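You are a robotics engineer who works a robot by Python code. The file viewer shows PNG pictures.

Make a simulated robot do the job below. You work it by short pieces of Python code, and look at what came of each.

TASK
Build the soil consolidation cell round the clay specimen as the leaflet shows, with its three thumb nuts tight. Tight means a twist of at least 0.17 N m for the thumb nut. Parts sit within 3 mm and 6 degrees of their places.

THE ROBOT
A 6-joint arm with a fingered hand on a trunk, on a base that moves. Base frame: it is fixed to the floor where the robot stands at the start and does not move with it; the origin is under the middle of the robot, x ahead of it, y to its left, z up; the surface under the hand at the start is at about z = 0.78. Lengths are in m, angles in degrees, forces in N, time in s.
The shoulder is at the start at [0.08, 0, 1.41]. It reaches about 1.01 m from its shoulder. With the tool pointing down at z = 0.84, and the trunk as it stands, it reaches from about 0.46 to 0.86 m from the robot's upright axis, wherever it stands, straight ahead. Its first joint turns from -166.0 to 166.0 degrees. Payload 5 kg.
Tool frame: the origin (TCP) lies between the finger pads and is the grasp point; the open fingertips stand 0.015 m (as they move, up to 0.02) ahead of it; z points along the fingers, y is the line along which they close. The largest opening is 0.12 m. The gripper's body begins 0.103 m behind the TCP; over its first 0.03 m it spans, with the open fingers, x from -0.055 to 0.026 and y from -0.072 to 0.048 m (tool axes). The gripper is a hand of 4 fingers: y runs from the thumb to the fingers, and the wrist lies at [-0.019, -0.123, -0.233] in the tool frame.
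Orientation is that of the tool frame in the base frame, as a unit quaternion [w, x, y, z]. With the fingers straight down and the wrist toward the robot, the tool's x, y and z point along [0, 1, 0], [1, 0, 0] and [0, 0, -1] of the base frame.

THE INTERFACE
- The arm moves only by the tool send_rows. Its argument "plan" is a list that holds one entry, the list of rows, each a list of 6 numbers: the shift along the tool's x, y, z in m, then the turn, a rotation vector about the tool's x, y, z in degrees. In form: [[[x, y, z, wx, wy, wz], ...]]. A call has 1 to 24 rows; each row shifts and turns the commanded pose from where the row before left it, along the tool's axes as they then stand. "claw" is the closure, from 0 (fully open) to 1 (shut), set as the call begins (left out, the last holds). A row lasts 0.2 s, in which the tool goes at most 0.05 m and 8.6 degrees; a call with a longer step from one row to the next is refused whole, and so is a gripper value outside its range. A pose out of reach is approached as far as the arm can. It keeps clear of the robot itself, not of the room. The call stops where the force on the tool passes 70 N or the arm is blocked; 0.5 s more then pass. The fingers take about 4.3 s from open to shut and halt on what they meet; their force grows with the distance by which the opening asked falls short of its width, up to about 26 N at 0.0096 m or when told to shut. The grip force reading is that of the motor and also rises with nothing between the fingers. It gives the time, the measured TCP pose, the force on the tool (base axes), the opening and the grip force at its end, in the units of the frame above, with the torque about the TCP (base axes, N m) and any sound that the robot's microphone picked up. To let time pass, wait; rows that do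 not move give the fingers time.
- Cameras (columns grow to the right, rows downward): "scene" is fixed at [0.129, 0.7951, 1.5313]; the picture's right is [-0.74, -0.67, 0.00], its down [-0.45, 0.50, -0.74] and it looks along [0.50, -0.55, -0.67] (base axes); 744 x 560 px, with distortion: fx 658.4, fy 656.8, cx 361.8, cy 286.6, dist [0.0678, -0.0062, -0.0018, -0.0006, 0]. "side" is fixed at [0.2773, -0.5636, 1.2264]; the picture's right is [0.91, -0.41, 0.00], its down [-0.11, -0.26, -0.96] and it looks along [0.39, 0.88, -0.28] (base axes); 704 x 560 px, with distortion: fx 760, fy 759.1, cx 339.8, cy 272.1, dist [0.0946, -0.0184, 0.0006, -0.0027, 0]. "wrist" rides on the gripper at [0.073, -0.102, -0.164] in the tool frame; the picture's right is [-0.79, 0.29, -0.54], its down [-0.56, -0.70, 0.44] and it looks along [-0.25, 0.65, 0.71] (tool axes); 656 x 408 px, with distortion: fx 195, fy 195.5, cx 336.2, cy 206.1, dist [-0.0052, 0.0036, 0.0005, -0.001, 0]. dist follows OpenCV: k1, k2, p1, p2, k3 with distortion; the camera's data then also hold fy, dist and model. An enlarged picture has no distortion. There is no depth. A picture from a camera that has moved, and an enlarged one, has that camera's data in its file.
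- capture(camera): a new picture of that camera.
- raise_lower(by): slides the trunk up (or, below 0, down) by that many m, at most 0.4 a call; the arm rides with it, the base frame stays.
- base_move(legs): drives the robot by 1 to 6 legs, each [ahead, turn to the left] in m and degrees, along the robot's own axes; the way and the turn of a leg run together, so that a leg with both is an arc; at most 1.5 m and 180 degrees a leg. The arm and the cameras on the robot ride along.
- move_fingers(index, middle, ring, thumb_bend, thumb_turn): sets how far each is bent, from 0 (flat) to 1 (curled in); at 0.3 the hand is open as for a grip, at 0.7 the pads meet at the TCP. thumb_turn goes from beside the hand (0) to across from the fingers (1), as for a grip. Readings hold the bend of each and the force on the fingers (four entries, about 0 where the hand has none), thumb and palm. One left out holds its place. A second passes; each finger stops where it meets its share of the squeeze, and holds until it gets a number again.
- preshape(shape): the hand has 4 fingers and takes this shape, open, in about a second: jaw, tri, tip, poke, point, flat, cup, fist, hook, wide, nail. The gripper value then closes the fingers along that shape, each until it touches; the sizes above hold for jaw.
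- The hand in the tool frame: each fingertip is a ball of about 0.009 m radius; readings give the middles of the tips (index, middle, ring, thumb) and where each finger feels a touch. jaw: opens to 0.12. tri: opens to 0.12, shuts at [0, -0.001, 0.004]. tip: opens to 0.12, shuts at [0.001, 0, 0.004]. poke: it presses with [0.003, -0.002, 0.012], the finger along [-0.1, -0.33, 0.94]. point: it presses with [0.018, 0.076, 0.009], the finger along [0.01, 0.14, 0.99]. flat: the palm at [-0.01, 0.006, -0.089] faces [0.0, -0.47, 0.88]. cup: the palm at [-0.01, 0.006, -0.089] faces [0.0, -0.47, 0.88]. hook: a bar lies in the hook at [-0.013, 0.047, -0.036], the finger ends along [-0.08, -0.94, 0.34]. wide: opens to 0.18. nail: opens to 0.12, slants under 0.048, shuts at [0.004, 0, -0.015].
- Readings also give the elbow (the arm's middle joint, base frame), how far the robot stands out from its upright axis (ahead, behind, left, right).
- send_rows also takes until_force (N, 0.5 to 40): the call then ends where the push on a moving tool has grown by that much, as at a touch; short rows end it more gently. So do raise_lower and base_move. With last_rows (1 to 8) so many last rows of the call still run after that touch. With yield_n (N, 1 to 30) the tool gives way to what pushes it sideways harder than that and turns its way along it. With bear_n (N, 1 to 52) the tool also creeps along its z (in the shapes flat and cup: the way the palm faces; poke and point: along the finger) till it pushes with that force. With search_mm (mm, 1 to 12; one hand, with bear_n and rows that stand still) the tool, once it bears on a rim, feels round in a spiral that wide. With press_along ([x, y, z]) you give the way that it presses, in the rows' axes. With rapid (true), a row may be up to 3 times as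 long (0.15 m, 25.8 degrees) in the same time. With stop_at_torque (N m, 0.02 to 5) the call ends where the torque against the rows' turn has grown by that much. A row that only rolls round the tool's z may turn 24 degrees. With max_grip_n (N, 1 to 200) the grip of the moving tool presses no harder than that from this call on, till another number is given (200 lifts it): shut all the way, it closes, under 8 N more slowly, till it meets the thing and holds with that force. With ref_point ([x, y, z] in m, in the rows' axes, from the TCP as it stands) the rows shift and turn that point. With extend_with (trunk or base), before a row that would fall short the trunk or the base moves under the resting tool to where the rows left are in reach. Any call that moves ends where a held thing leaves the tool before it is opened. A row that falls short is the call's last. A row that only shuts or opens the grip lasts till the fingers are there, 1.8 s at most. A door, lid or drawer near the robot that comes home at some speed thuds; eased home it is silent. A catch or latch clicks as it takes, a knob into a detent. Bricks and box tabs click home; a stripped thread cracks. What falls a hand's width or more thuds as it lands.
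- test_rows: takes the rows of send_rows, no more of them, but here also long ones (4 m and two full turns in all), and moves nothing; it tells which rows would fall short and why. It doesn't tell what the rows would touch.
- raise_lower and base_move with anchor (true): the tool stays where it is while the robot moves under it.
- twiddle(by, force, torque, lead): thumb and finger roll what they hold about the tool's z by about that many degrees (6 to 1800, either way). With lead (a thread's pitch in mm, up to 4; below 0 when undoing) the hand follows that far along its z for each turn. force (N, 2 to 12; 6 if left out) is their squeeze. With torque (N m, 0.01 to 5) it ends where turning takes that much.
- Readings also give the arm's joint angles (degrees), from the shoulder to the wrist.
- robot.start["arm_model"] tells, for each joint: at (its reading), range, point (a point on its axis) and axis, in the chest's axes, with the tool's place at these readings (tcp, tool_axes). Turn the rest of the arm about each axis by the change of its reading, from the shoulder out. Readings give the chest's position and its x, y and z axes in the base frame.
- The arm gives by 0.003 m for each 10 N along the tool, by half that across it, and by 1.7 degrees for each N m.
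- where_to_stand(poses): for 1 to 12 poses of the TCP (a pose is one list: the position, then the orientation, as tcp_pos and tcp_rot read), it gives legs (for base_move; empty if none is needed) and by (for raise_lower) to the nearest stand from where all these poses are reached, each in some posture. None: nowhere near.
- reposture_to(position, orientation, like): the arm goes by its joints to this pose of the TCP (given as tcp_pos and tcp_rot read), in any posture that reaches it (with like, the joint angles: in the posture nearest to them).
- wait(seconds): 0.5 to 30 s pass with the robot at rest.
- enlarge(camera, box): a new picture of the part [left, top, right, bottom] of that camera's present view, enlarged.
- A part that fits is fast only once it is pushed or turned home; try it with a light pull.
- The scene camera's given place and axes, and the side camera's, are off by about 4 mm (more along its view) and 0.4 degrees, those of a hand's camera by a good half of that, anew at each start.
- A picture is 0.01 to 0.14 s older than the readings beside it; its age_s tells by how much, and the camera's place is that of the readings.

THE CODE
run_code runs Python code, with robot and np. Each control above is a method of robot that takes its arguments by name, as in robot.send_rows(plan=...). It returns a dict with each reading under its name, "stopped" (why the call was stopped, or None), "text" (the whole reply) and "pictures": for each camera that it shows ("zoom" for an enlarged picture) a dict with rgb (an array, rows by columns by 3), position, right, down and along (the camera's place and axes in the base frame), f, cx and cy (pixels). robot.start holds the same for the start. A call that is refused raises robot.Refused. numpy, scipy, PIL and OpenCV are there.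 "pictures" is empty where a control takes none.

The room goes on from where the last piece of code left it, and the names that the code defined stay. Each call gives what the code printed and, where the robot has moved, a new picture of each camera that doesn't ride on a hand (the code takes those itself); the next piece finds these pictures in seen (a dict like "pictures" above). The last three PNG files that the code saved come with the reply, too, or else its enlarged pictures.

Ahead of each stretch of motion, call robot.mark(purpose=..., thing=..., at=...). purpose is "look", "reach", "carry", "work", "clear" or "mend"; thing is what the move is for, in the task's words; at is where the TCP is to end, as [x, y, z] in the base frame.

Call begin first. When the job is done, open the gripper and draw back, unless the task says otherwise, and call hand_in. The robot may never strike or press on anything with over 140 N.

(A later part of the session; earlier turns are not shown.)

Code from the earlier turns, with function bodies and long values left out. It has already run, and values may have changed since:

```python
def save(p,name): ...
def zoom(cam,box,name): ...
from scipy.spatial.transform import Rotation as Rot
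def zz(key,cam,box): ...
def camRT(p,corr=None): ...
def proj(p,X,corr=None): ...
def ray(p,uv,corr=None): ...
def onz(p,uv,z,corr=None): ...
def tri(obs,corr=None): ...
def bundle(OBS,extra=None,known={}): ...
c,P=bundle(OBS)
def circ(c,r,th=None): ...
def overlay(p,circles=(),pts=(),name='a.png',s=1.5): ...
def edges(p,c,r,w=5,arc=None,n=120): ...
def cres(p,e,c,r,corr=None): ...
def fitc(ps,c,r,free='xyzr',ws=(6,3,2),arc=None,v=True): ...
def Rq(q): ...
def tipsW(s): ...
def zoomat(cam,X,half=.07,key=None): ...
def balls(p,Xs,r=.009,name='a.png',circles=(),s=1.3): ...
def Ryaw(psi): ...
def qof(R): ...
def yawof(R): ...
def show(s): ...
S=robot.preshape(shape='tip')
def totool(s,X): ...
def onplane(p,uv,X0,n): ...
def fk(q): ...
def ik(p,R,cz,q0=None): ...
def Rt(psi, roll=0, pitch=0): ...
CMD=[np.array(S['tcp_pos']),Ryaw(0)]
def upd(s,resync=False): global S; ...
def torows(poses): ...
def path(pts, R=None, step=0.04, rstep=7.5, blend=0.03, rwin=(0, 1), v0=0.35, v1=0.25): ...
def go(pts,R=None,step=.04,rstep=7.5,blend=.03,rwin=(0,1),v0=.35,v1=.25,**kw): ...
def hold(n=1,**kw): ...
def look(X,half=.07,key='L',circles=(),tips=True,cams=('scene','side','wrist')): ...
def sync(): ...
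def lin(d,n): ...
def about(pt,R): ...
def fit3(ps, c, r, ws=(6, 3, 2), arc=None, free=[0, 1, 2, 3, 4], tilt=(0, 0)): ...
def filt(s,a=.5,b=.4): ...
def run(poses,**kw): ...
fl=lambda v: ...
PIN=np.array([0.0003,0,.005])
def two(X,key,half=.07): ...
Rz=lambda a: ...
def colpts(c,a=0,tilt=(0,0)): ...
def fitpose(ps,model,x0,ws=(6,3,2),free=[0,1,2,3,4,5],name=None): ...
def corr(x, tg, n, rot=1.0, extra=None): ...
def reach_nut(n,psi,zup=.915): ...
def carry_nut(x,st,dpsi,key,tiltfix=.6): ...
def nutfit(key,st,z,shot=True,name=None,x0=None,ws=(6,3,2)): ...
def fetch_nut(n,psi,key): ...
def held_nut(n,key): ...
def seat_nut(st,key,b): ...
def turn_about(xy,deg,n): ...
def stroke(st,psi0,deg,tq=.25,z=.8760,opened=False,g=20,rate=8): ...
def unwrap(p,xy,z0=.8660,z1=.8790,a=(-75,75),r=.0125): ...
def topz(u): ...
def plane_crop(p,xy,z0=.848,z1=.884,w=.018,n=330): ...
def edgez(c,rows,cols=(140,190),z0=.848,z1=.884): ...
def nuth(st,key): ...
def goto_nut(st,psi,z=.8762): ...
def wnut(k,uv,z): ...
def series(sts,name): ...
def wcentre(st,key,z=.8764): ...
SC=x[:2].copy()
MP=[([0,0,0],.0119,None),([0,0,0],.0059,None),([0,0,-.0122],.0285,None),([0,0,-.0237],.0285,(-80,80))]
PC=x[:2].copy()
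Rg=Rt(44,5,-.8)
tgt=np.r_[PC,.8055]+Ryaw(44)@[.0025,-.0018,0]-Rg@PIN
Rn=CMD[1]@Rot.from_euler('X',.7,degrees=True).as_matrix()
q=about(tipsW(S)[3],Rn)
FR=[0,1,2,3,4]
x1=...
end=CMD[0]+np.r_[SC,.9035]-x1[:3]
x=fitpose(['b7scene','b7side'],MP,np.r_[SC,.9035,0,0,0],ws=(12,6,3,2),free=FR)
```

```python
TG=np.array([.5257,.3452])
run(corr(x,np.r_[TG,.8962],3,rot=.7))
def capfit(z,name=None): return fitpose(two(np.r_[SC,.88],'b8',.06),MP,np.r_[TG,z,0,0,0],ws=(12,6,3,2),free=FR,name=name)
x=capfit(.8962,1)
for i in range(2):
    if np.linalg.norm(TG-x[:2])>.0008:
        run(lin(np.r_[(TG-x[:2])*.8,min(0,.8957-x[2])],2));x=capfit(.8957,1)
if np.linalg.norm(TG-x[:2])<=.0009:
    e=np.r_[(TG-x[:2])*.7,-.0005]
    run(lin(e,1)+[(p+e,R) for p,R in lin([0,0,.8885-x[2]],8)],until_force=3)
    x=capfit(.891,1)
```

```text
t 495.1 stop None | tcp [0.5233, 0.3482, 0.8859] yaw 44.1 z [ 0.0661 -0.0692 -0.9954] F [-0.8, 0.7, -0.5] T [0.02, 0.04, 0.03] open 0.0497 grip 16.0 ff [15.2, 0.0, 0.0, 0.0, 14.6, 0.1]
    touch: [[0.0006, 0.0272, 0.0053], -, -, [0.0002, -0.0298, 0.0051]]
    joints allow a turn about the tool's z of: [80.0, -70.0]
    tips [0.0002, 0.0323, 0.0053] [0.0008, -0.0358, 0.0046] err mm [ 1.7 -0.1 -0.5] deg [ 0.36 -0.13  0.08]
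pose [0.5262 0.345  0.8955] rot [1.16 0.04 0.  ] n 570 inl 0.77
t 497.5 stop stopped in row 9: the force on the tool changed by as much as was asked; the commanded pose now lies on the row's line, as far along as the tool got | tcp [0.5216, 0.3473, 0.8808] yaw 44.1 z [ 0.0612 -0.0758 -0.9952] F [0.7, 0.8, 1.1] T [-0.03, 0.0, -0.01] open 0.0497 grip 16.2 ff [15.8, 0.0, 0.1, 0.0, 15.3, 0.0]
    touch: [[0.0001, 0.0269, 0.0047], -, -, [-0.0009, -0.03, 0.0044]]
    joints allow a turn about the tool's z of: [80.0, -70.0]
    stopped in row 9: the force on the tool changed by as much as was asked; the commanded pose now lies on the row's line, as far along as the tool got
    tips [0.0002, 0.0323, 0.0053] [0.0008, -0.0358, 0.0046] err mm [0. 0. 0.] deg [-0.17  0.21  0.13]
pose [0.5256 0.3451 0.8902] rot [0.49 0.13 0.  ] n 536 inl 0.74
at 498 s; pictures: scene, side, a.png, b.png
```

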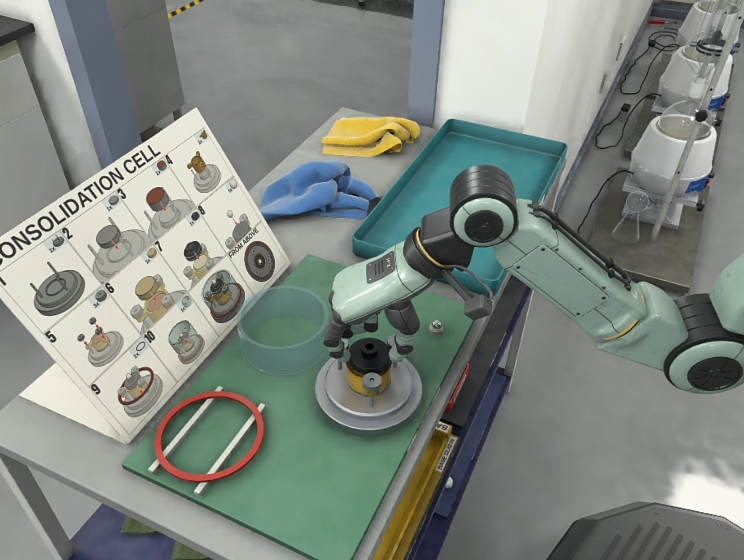

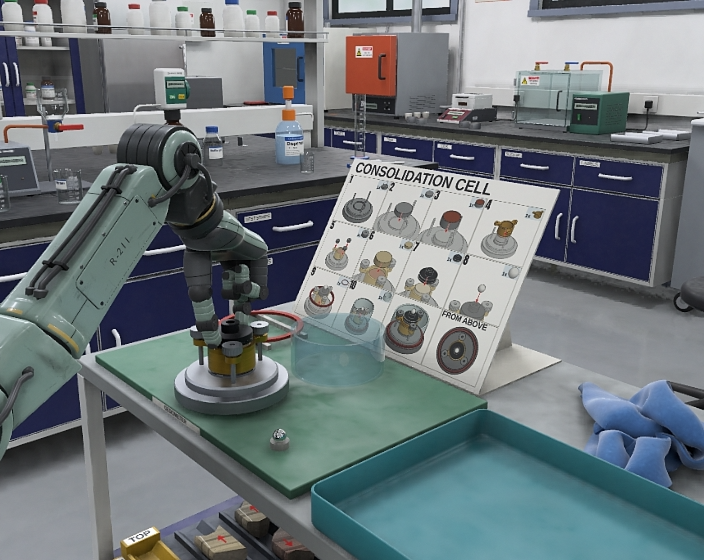

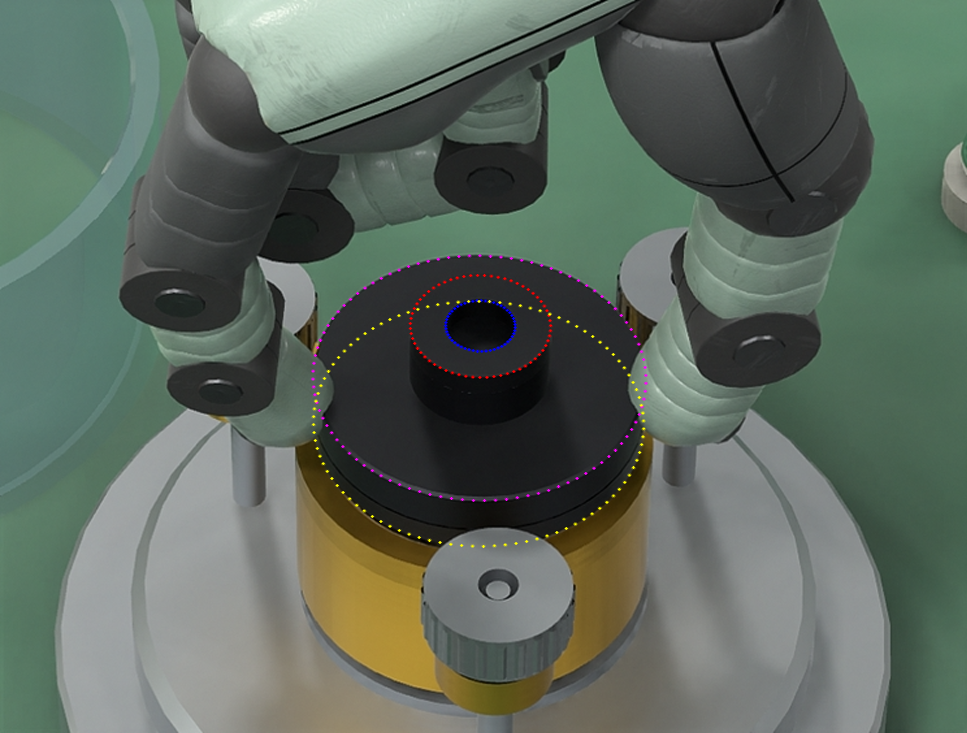

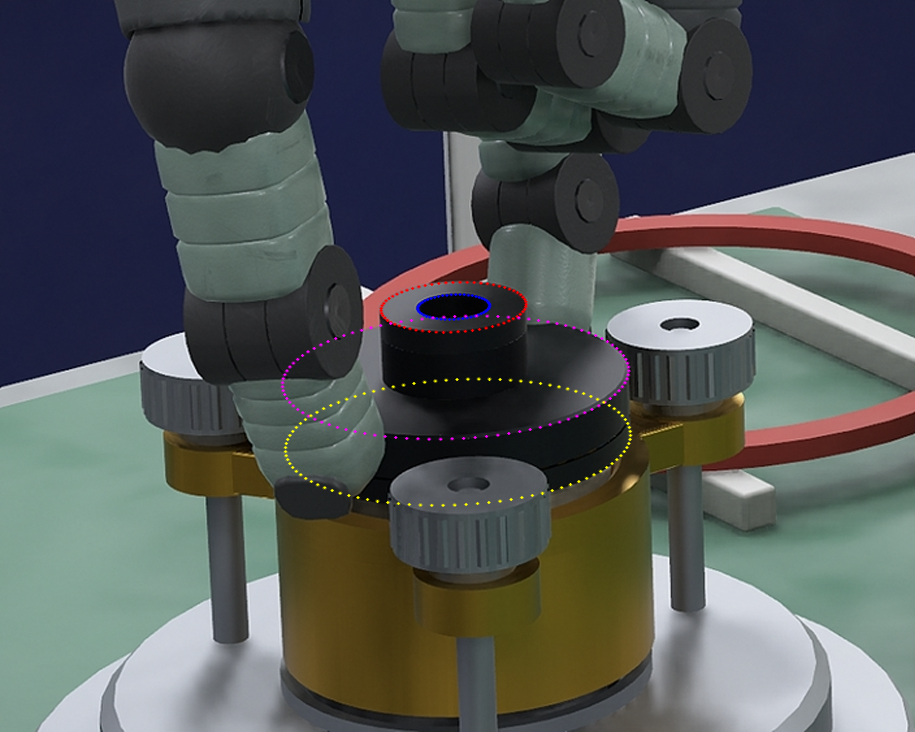

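```python
robot.mark(purpose='clear',thing='loading cap',at=fl(np.r_[CMD[0][:2],.925]))
hold(1,claw=.44)
Rg=Rt(15,0,0);BL=P['ball']
tgt=np.r_[BL[:2],.811]-Rg@[.0005,.001,0]
robot.mark(purpose='reach',thing='steel ball',at=fl(tgt))
ps=path([np.r_[CMD[0][:2],.932],np.r_[tgt[:2],.905],tgt+[0,0,.016]],Rg,step=.028,blend=.018,rwin=(.18,.9),v1=.2)
k=next(i for i,q in enumerate(ps) if q[0][2]>.915)+1;print(len(ps),k)
if S['opening']>.063:
    run(ps[:k]);run(ps[k:],claw=.76)
look(BL+[0,0,.008],half=.04,key='d1');
x=fitpose(two(np.r_[SC,.88],'b9',.06),MP,np.r_[TG,.8902,0,0,0],ws=(8,3,2),free=FR)
```

```text
t 499.2 stop None | tcp [0.5218, 0.3475, 0.8805] yaw 44.1 z [ 0.0612 -0.0758 -0.9952] F [-0.3, -0.6, -0.2] T [0.0, 0.0, 0.0] open 0.0679 grip 0.0 ff [0.1, 0.1, 0.1, 0.1, 0.0, 0.1]
    mean force: [-0.03, 0.19, 0.37]
    joints allow a turn about the tool's z of: [80.0, -70.0]
    tips [0.0004, 0.0426, 0.005] [0.0002, -0.0445, 0.0036] err mm [ 0.2  0.2 -0.3] deg [-0.1   0.13  0.08]
13 3
t 500.3 stop None | tcp [0.5232, 0.3381, 0.9297] yaw 43.5 z [ 0.0598 -0.0735 -0.9955] F [0.3, 0.3, -0.5] T [-0.04, -0.02, 0.01] open 0.0677 grip 0.1 ff [0.0, 0.0, 0.1, 0.0, 0.0, 0.0]
    joints allow a turn about the tool's z of: [70.0, -60.0]
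    tips [0.0004, 0.0426, 0.005] [0.0002, -0.0445, 0.0036] err mm [0.8 2.3 0.3] deg [ 0.02  0.07 -0.05]
t 502.6 stop None | tcp [0.5329, 0.1789, 0.8289] yaw 14.9 z [ 0.0012  0.0016 -1.    ] F [-0.1, -0.4, -0.2] T [0.0, 0.0, -0.01] open 0.0309 grip 0.1 ff [0.1, 0.0, 0.1, 0.0, 0.0, 0.0]
    joints allow a turn about the tool's z of: [70.0, -90.0]
    tips [0.001, 0.0229, 0.0046] [0.0002, -0.024, 0.0027] err mm [ 0.7 -0.9  1.9] deg [ 0.09 -0.07 -0.14]
pose [0.5258 0.3449 0.8902] rot [ 0.31 -0.13  0.  ] n 429 inl 0.79
at 503 s; pictures: scene, side, a.png, b.png, c.png
```

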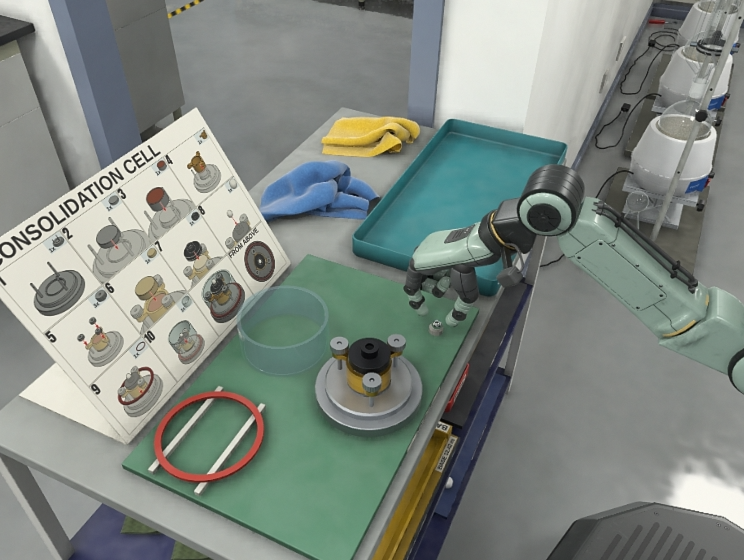

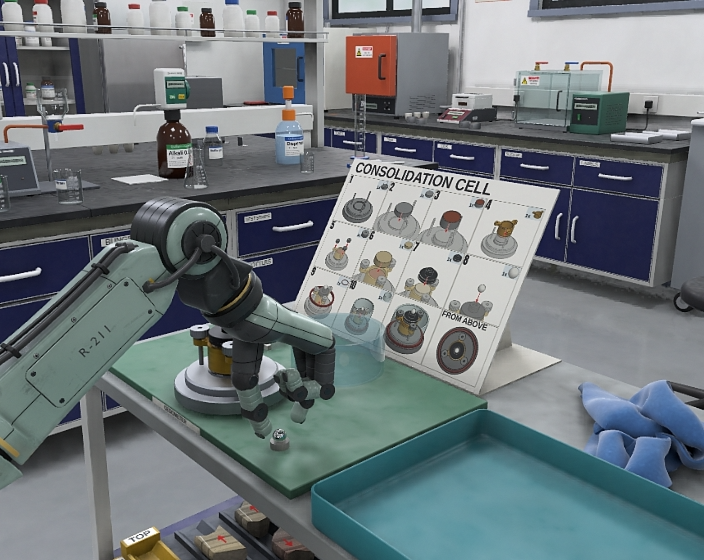

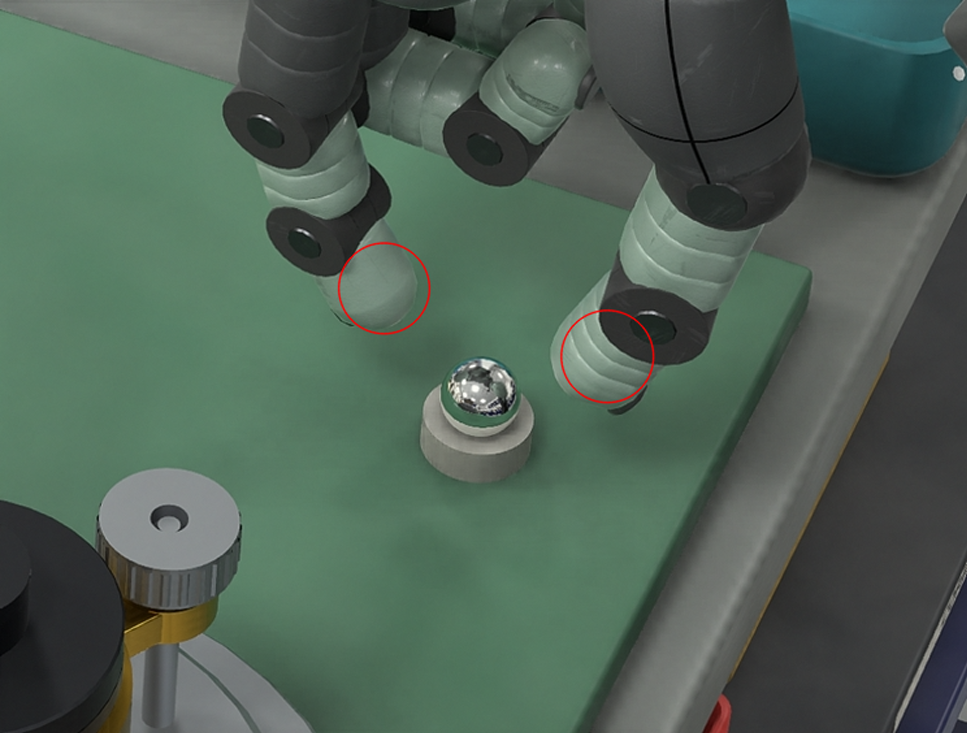

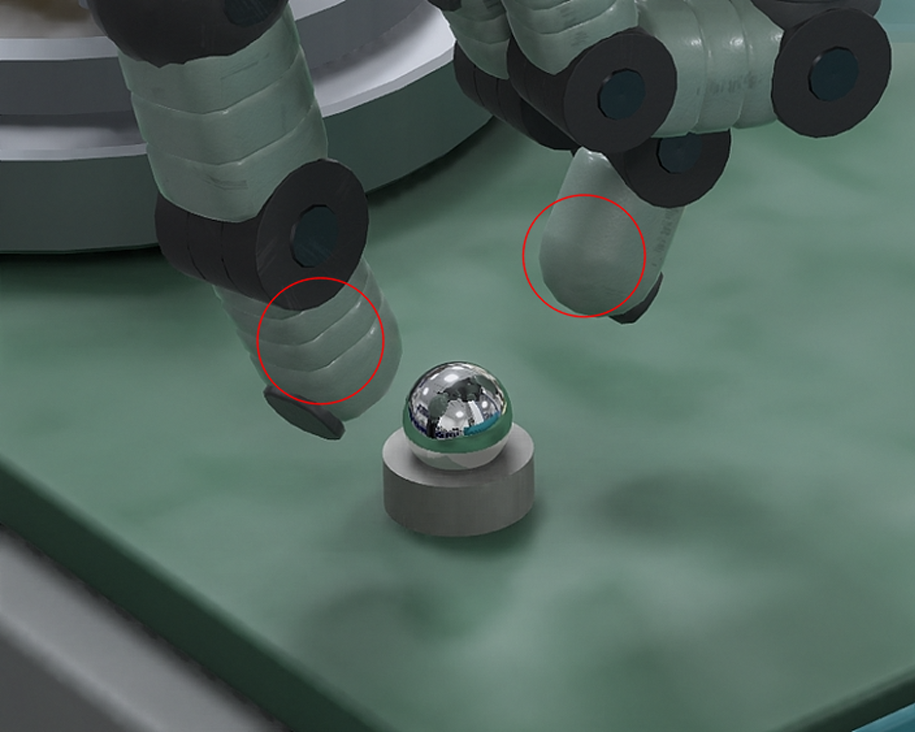

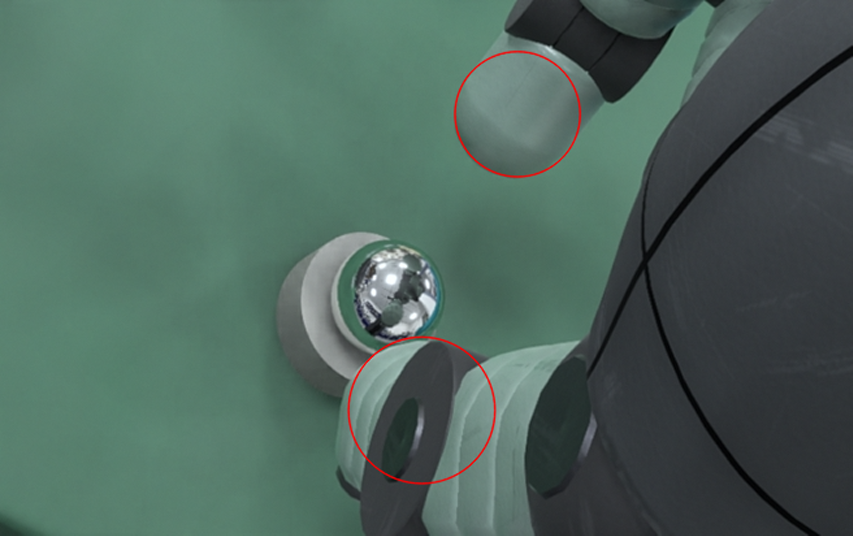

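```python
look(BL+np.array([0,0,.012]),.04,'d1')
print(BL, totool(S,BL))
```

```text
[0.533  0.1806 0.8054] [0.0015 0.0005 0.0235]
at 503 s; pictures: a.png, b.png, c.png
```

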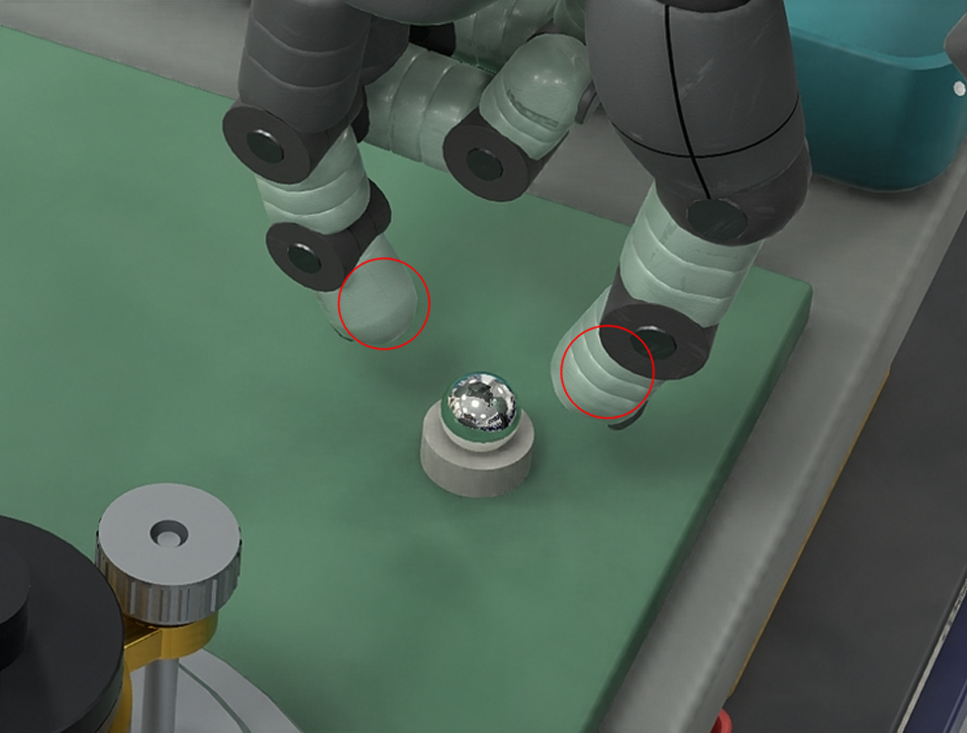

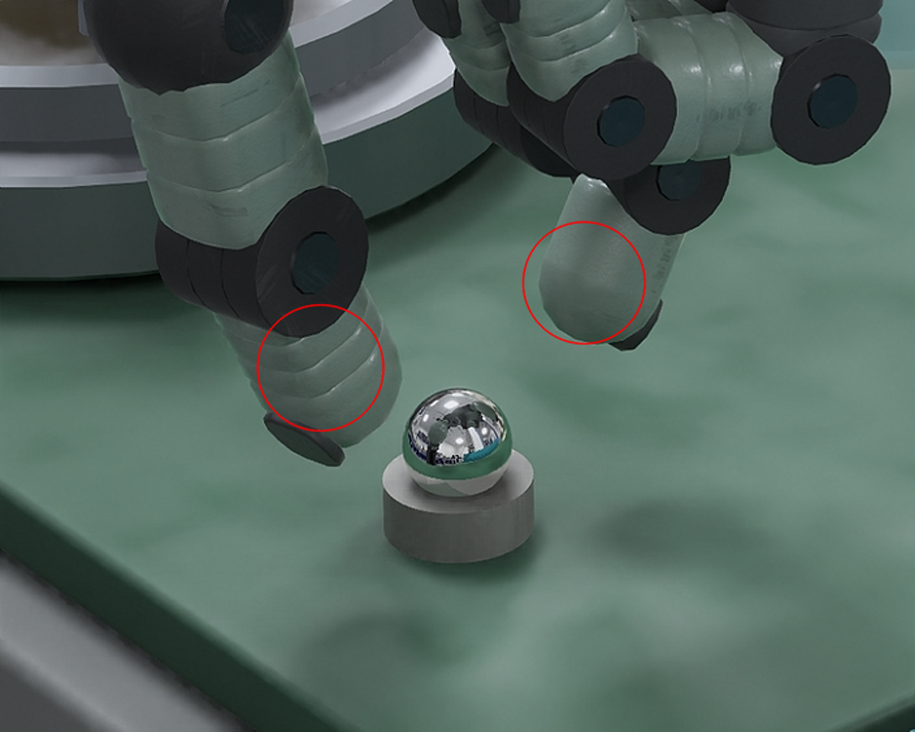

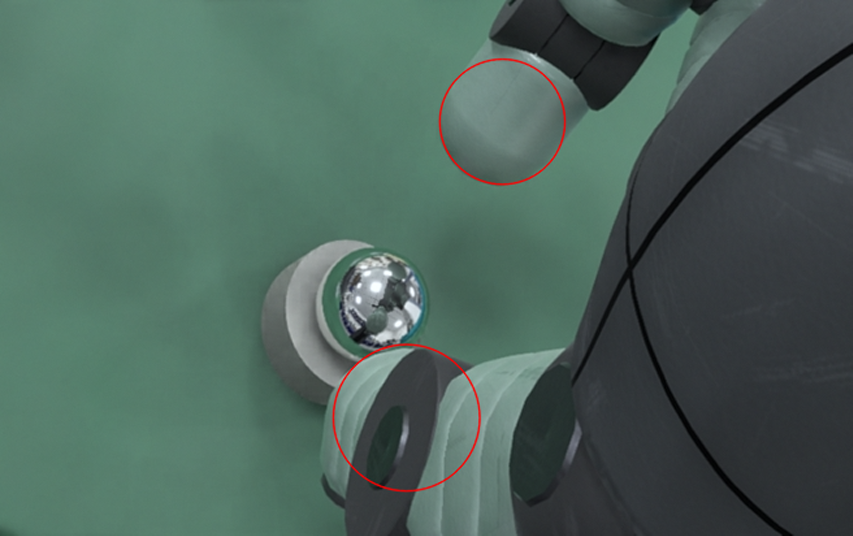

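```python
R=Rt(15)
tg=np.array([BL[0],BL[1],0.8113])-R[:,0]*0.0005
robot.mark(purpose="reach",thing="steel ball",at=fl(tg))
go([tg],R,step=.008,claw=.79,until_force=3)
look(BL+np.array([0,0,.004]),.03,'d2')
print(totool(S,BL))
```

```text
t 503.8 stop None | tcp [0.5346, 0.1795, 0.8115] yaw 14.9 z [ 0.0012  0.0016 -1.    ] F [0.2, -1.1, 0.6] T [-0.02, 0.02, 0.01] open 0.0246 grip 0.0 ff [0.0, 0.0, 0.1, 0.0, 0.6, 0.0]
    touch: [-, -, -, [0.0014, -0.008, 0.0039]]
    joints allow a turn about the tool's z of: [70.0, -90.0]
    tips [0.0019, 0.0163, 0.0039] [0.0003, -0.0179, 0.0021] err mm [ 1.4 -0.6  0.2] deg [ 0.09 -0.07 -0.14]
[ 0.0014 -0.0012  0.0061]
at 504 s; pictures: scene, side, a.png, b.png, c.png
```

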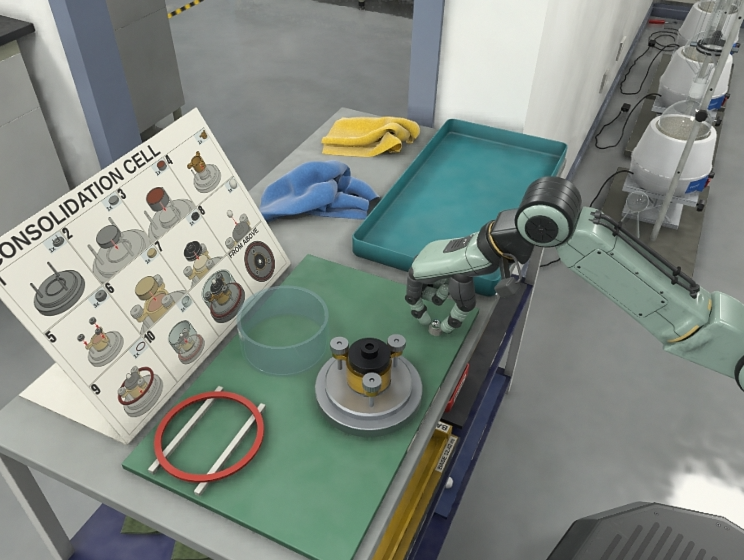

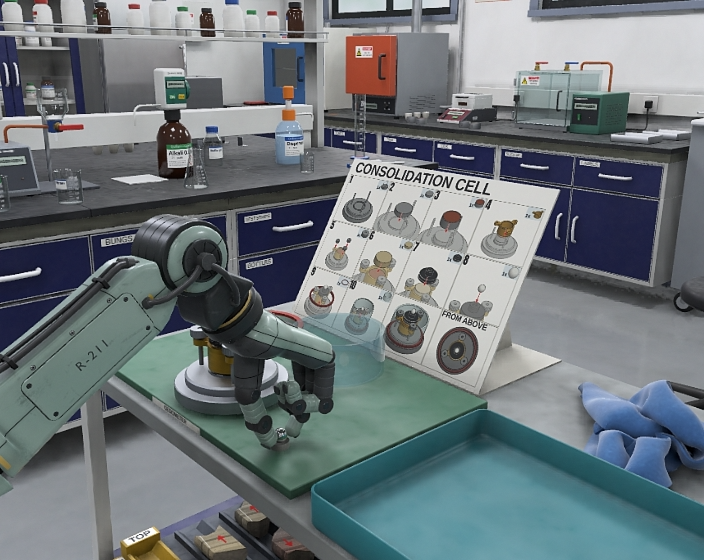

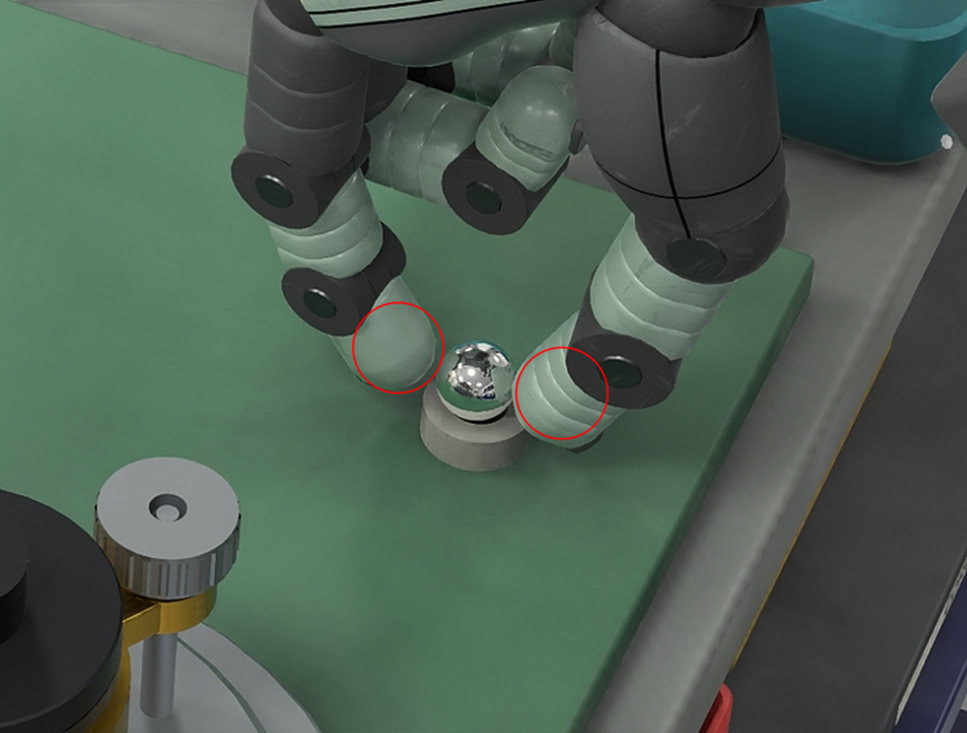

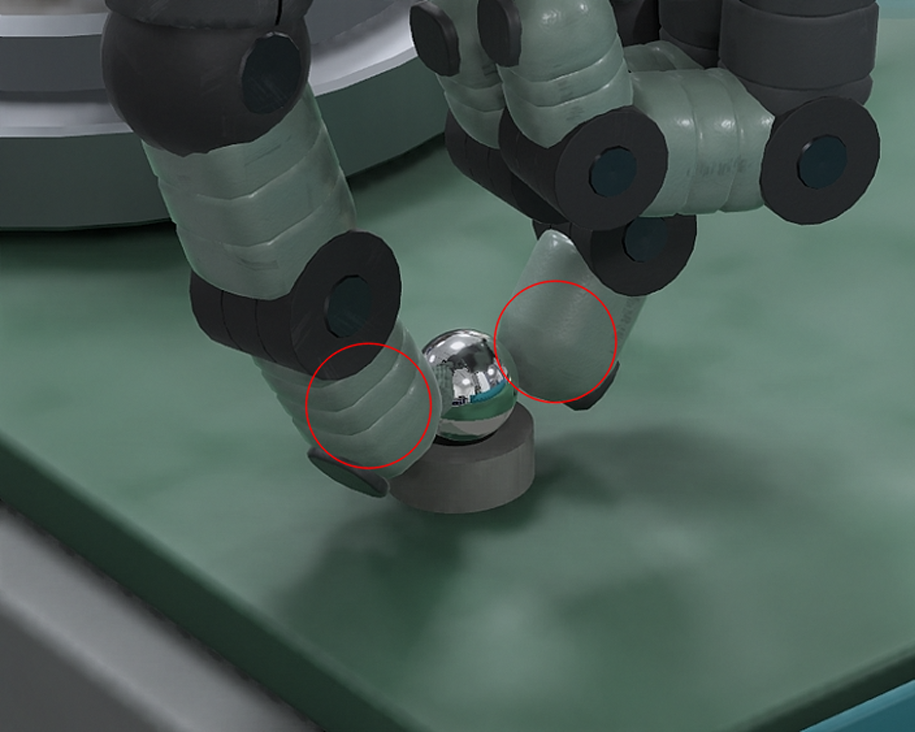

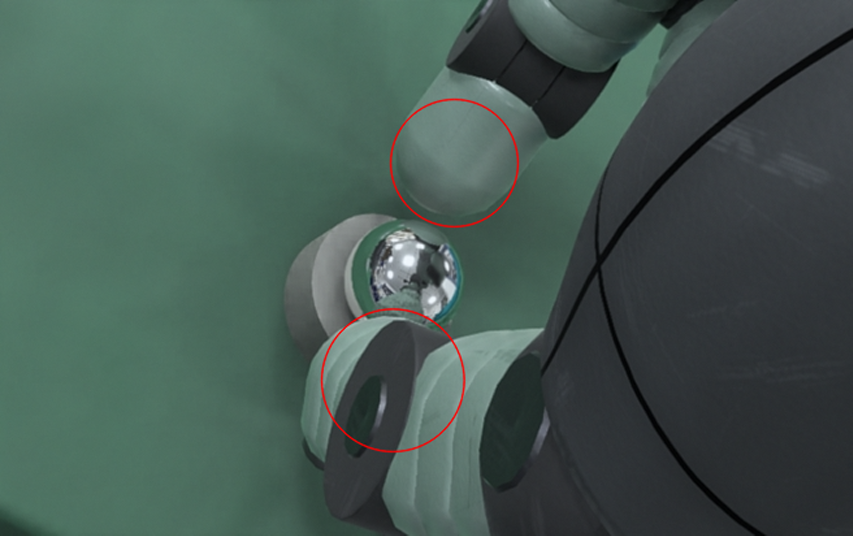

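```python
hold(3,claw=1,max_grip_n=4)
look(BL+np.array([0,0,.004]),.03,'d3')
print(S['text'])
```

```text
t 505.6 stop None | tcp [0.5349, 0.1796, 0.8115] yaw 14.9 z [ 0.0012  0.0016 -1.    ] F [-0.3, 0.0, 0.5] T [0.0, 0.01, 0.02] open 0.0113 grip 3.6 ff [3.7, 0.0, 0.1, 0.0, 3.6, 0.1]
    mean force: [-0.17, -0.17, 0.4]
    touch: [[0.0021, 0.005, 0.0065], -, -, [0.0009, -0.0102, 0.0053]]
    joints allow a turn about the tool's z of: [70.0, -90.0]
    tips [0.0021, 0.0136, 0.0049] [0.0, -0.0183, 0.0032] err mm [ 1.  -0.2  0.1] deg [ 0.05 -0.04 -0.08]
clock: 505.6
tcp_pos: [0.5349, 0.1796, 0.8115]
tcp_rot: [0.0, 0.61, 0.793, 0.001]
wrist_force: [-0.3, 0.0, 0.5]
mean force: [-0.17, -0.17, 0.4]
ft_torque: [0.0, 0.01, 0.02]
opening: 0.0113
gripper_force: 3.6
shape: tip
bend: [0.66, 0.98, 0.99, 0.65, 1.0]
finger forces: [3.7, 0.0, 0.1, 0.0, 3.6, 0.1]
fingertips: [[0.0021, 0.0136, 0.0049], [-0.0102, -0.0038, -0.0639], [-0.0334, -0.0084, -0.0725], [0.0, -0.0183, 0.0032]]
touch: [[0.0021, 0.005, 0.0065], -, -, [0.0009, -0.0102, 0.0053]]
joint angles: [-20.7, 1.7, 0.0, 118.8, -3.5, -83.5, 5.1]
elbow: [0.1271, 0.0171, 0.9029]
joints allow a turn about the tool's z of: [70.0, -90.0]
trunk travel left (down, up): [-0.59, 0.25]
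robot x, y, heading: [-0.0024, 0.0034, 0.1]
stands out: [0.589, 0.296, 0.338, 0.338]
chest position: [0.0006, 0.0, 1.3098]
chest axes: [[1.0, 0.0, 0.0], [0.0, 1.0, 0.0], [0.0, 0.0, 1.0]]
at 506 s; pictures: scene, side, a.png, b.png, c.png
```

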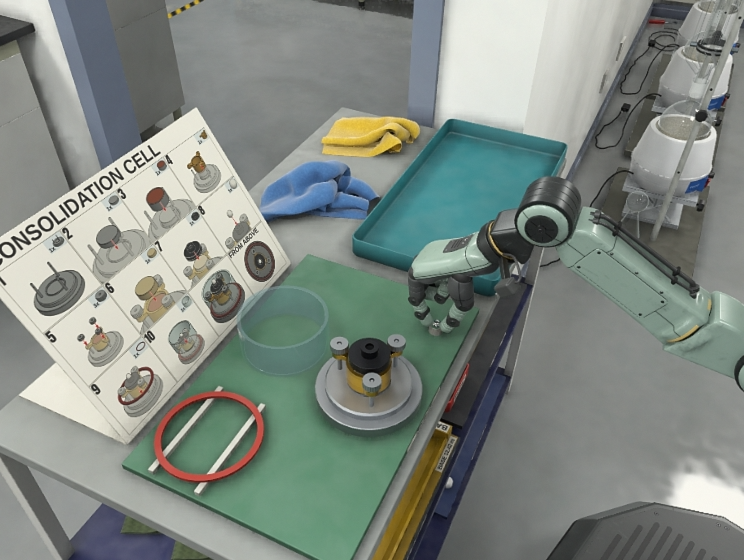

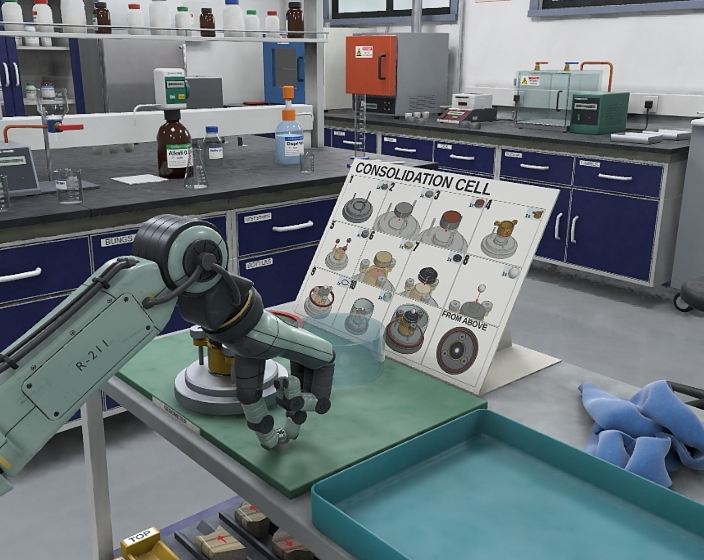

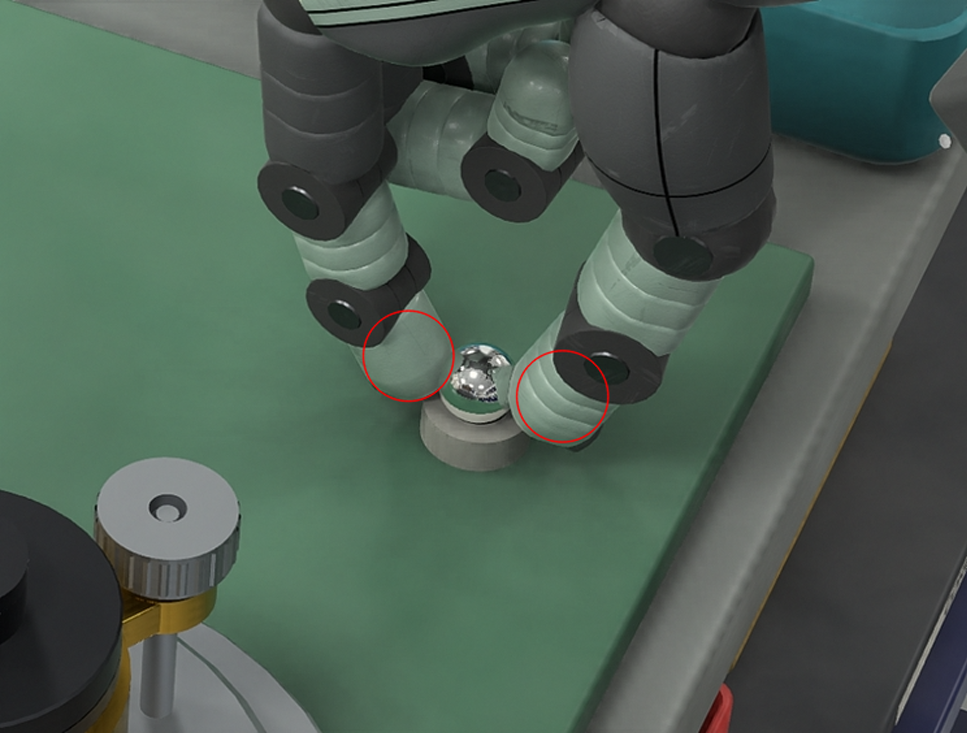

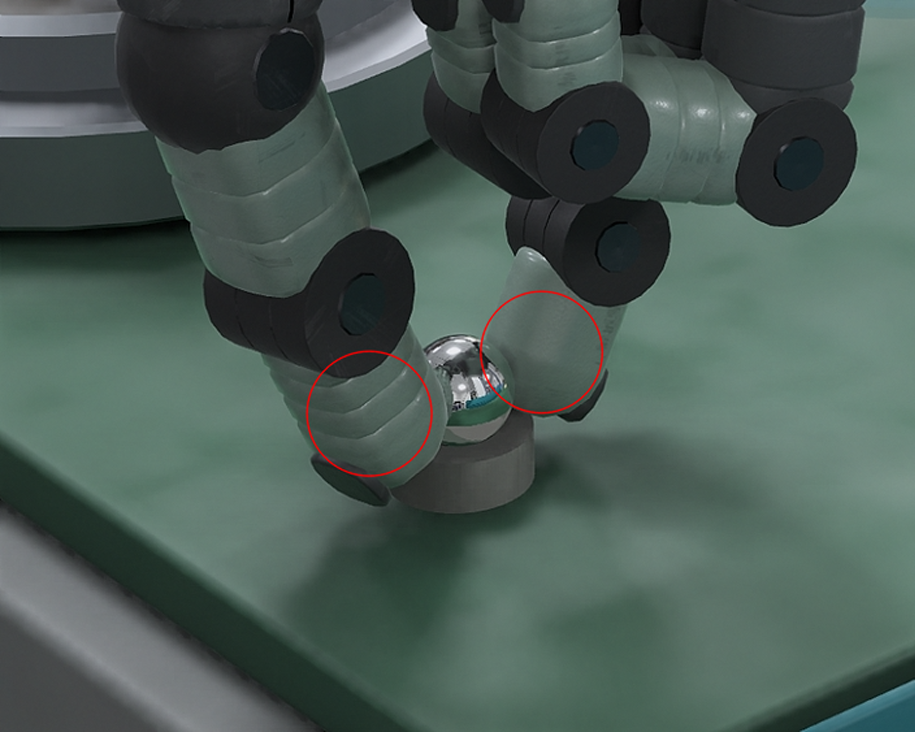

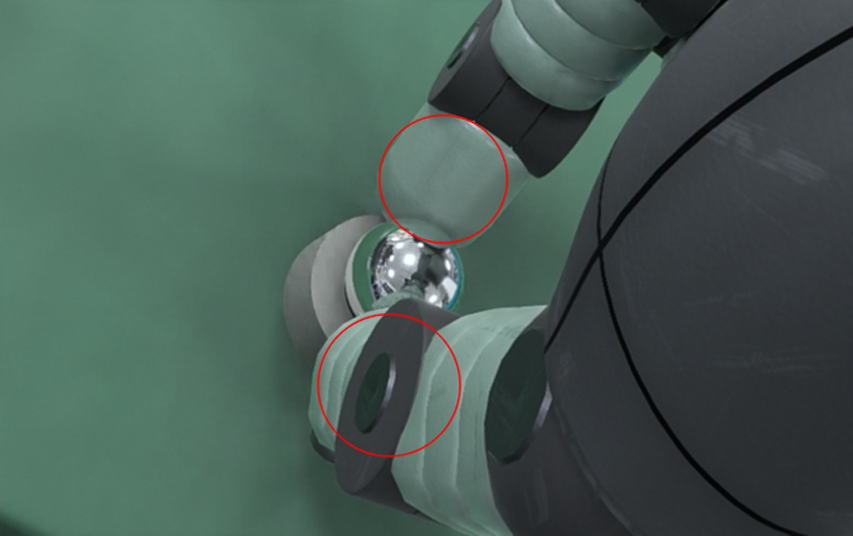

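```python
BT=np.array([.0015,-.0026,.0062])
SOCK=np.array([0.5258,0.3449,0.8955])
robot.mark(purpose="carry",thing="steel ball",at=fl(SOCK-Rt(15)@BT))
run(lin([0,0,.008],3))
look(BL+np.array([0,0,.008]),.03,'d4');
```

```text
t 506.7 stop None | tcp [0.5316, 0.1799, 0.8182] yaw 14.9 z [ 0.0012  0.0016 -1.    ] F [-0.7, -0.6, 0.5] T [0.01, -0.01, -0.02] open 0.0112 grip 3.2 ff [3.6, 0.0, 0.0, 0.1, 3.6, 0.0]
    touch: [[0.0021, 0.0059, 0.0053], -, -, [0.0009, -0.0102, 0.0051]]
    joints allow a turn about the tool's z of: [70.0, -90.0]
    tips [0.0021, 0.0136, 0.0049] [0.0, -0.0183, 0.0032] err mm [-2.8  0.2 -1.2] deg [ 0.03 -0.03 -0.05]
at 507 s; pictures: scene, side, a.png, b.png, c.png
```

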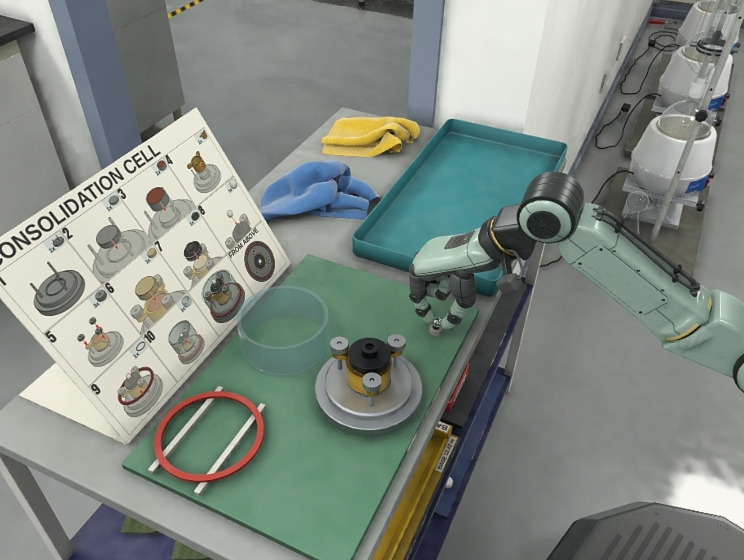

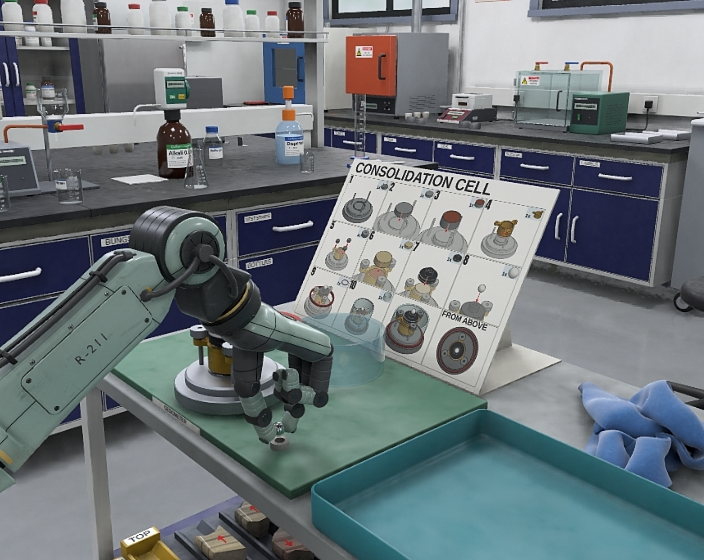

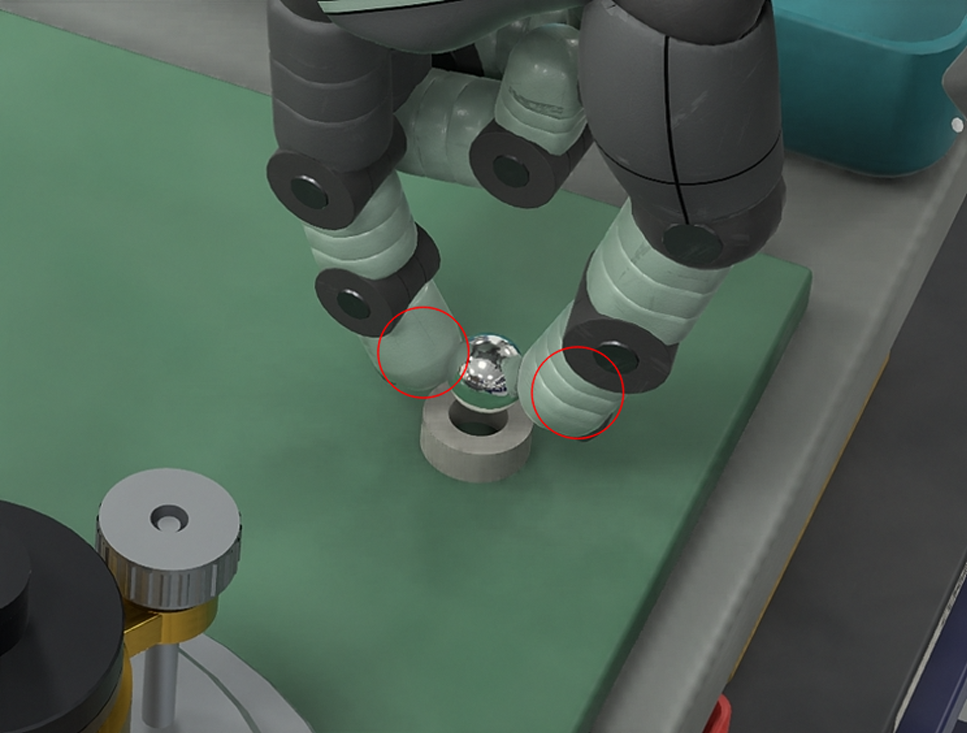

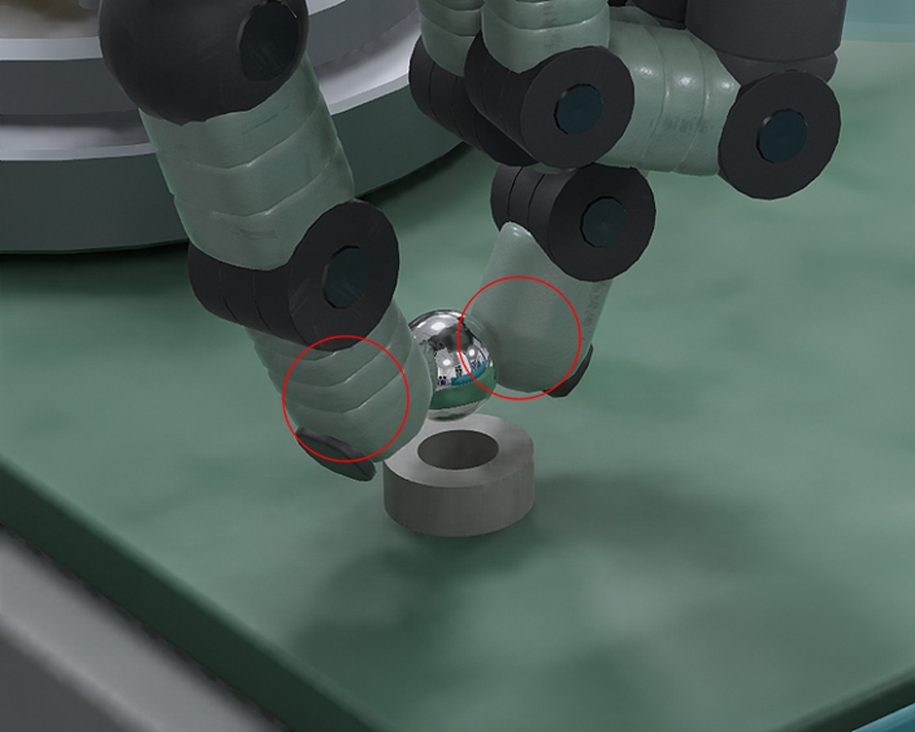

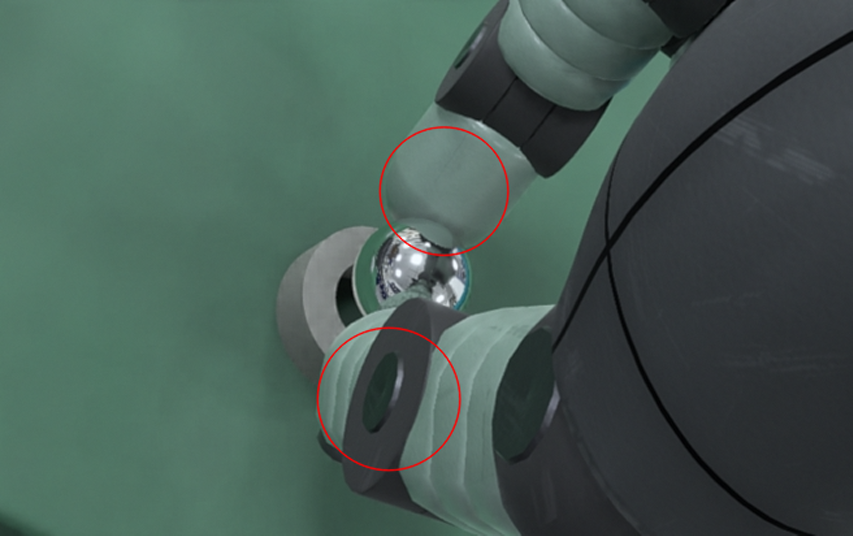

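```python
R=Rt(15);BT=np.array([.0015,-.0022,.0055])
tg=SOCK-R@BT
go([[CMD[0][0],CMD[0][1]+.005,.928],[tg[0],tg[1],.928],tg+[0,0,.011]],R,step=.028,blend=.05,v0=.25,v1=.15)
look(SOCK+np.array([0,0,.004]),.03,'d5');
```

```text
t 509.7 stop None | tcp [0.5287, 0.3451, 0.9122] yaw 15.0 z [ 0.0004 -0.0028 -1.    ] F [-0.3, 0.5, 0.1] T [-0.03, -0.04, -0.01] open 0.0102 grip 4.0 ff [3.7, 0.0, 0.0, 0.0, 3.8, 0.0]
    touch: [[0.002, 0.0063, 0.0066], -, -, [0.0023, -0.009, 0.0055]]
    joints allow a turn about the tool's z of: [40.0, -100.0]
    tips [0.0021, 0.0136, 0.0049] [0.001, -0.0175, 0.0039] err mm [0.4 1.1 0.2] deg [-0.16 -0.02 -0.05]
at 510 s; pictures: scene, side, a.png, b.png, c.png
```

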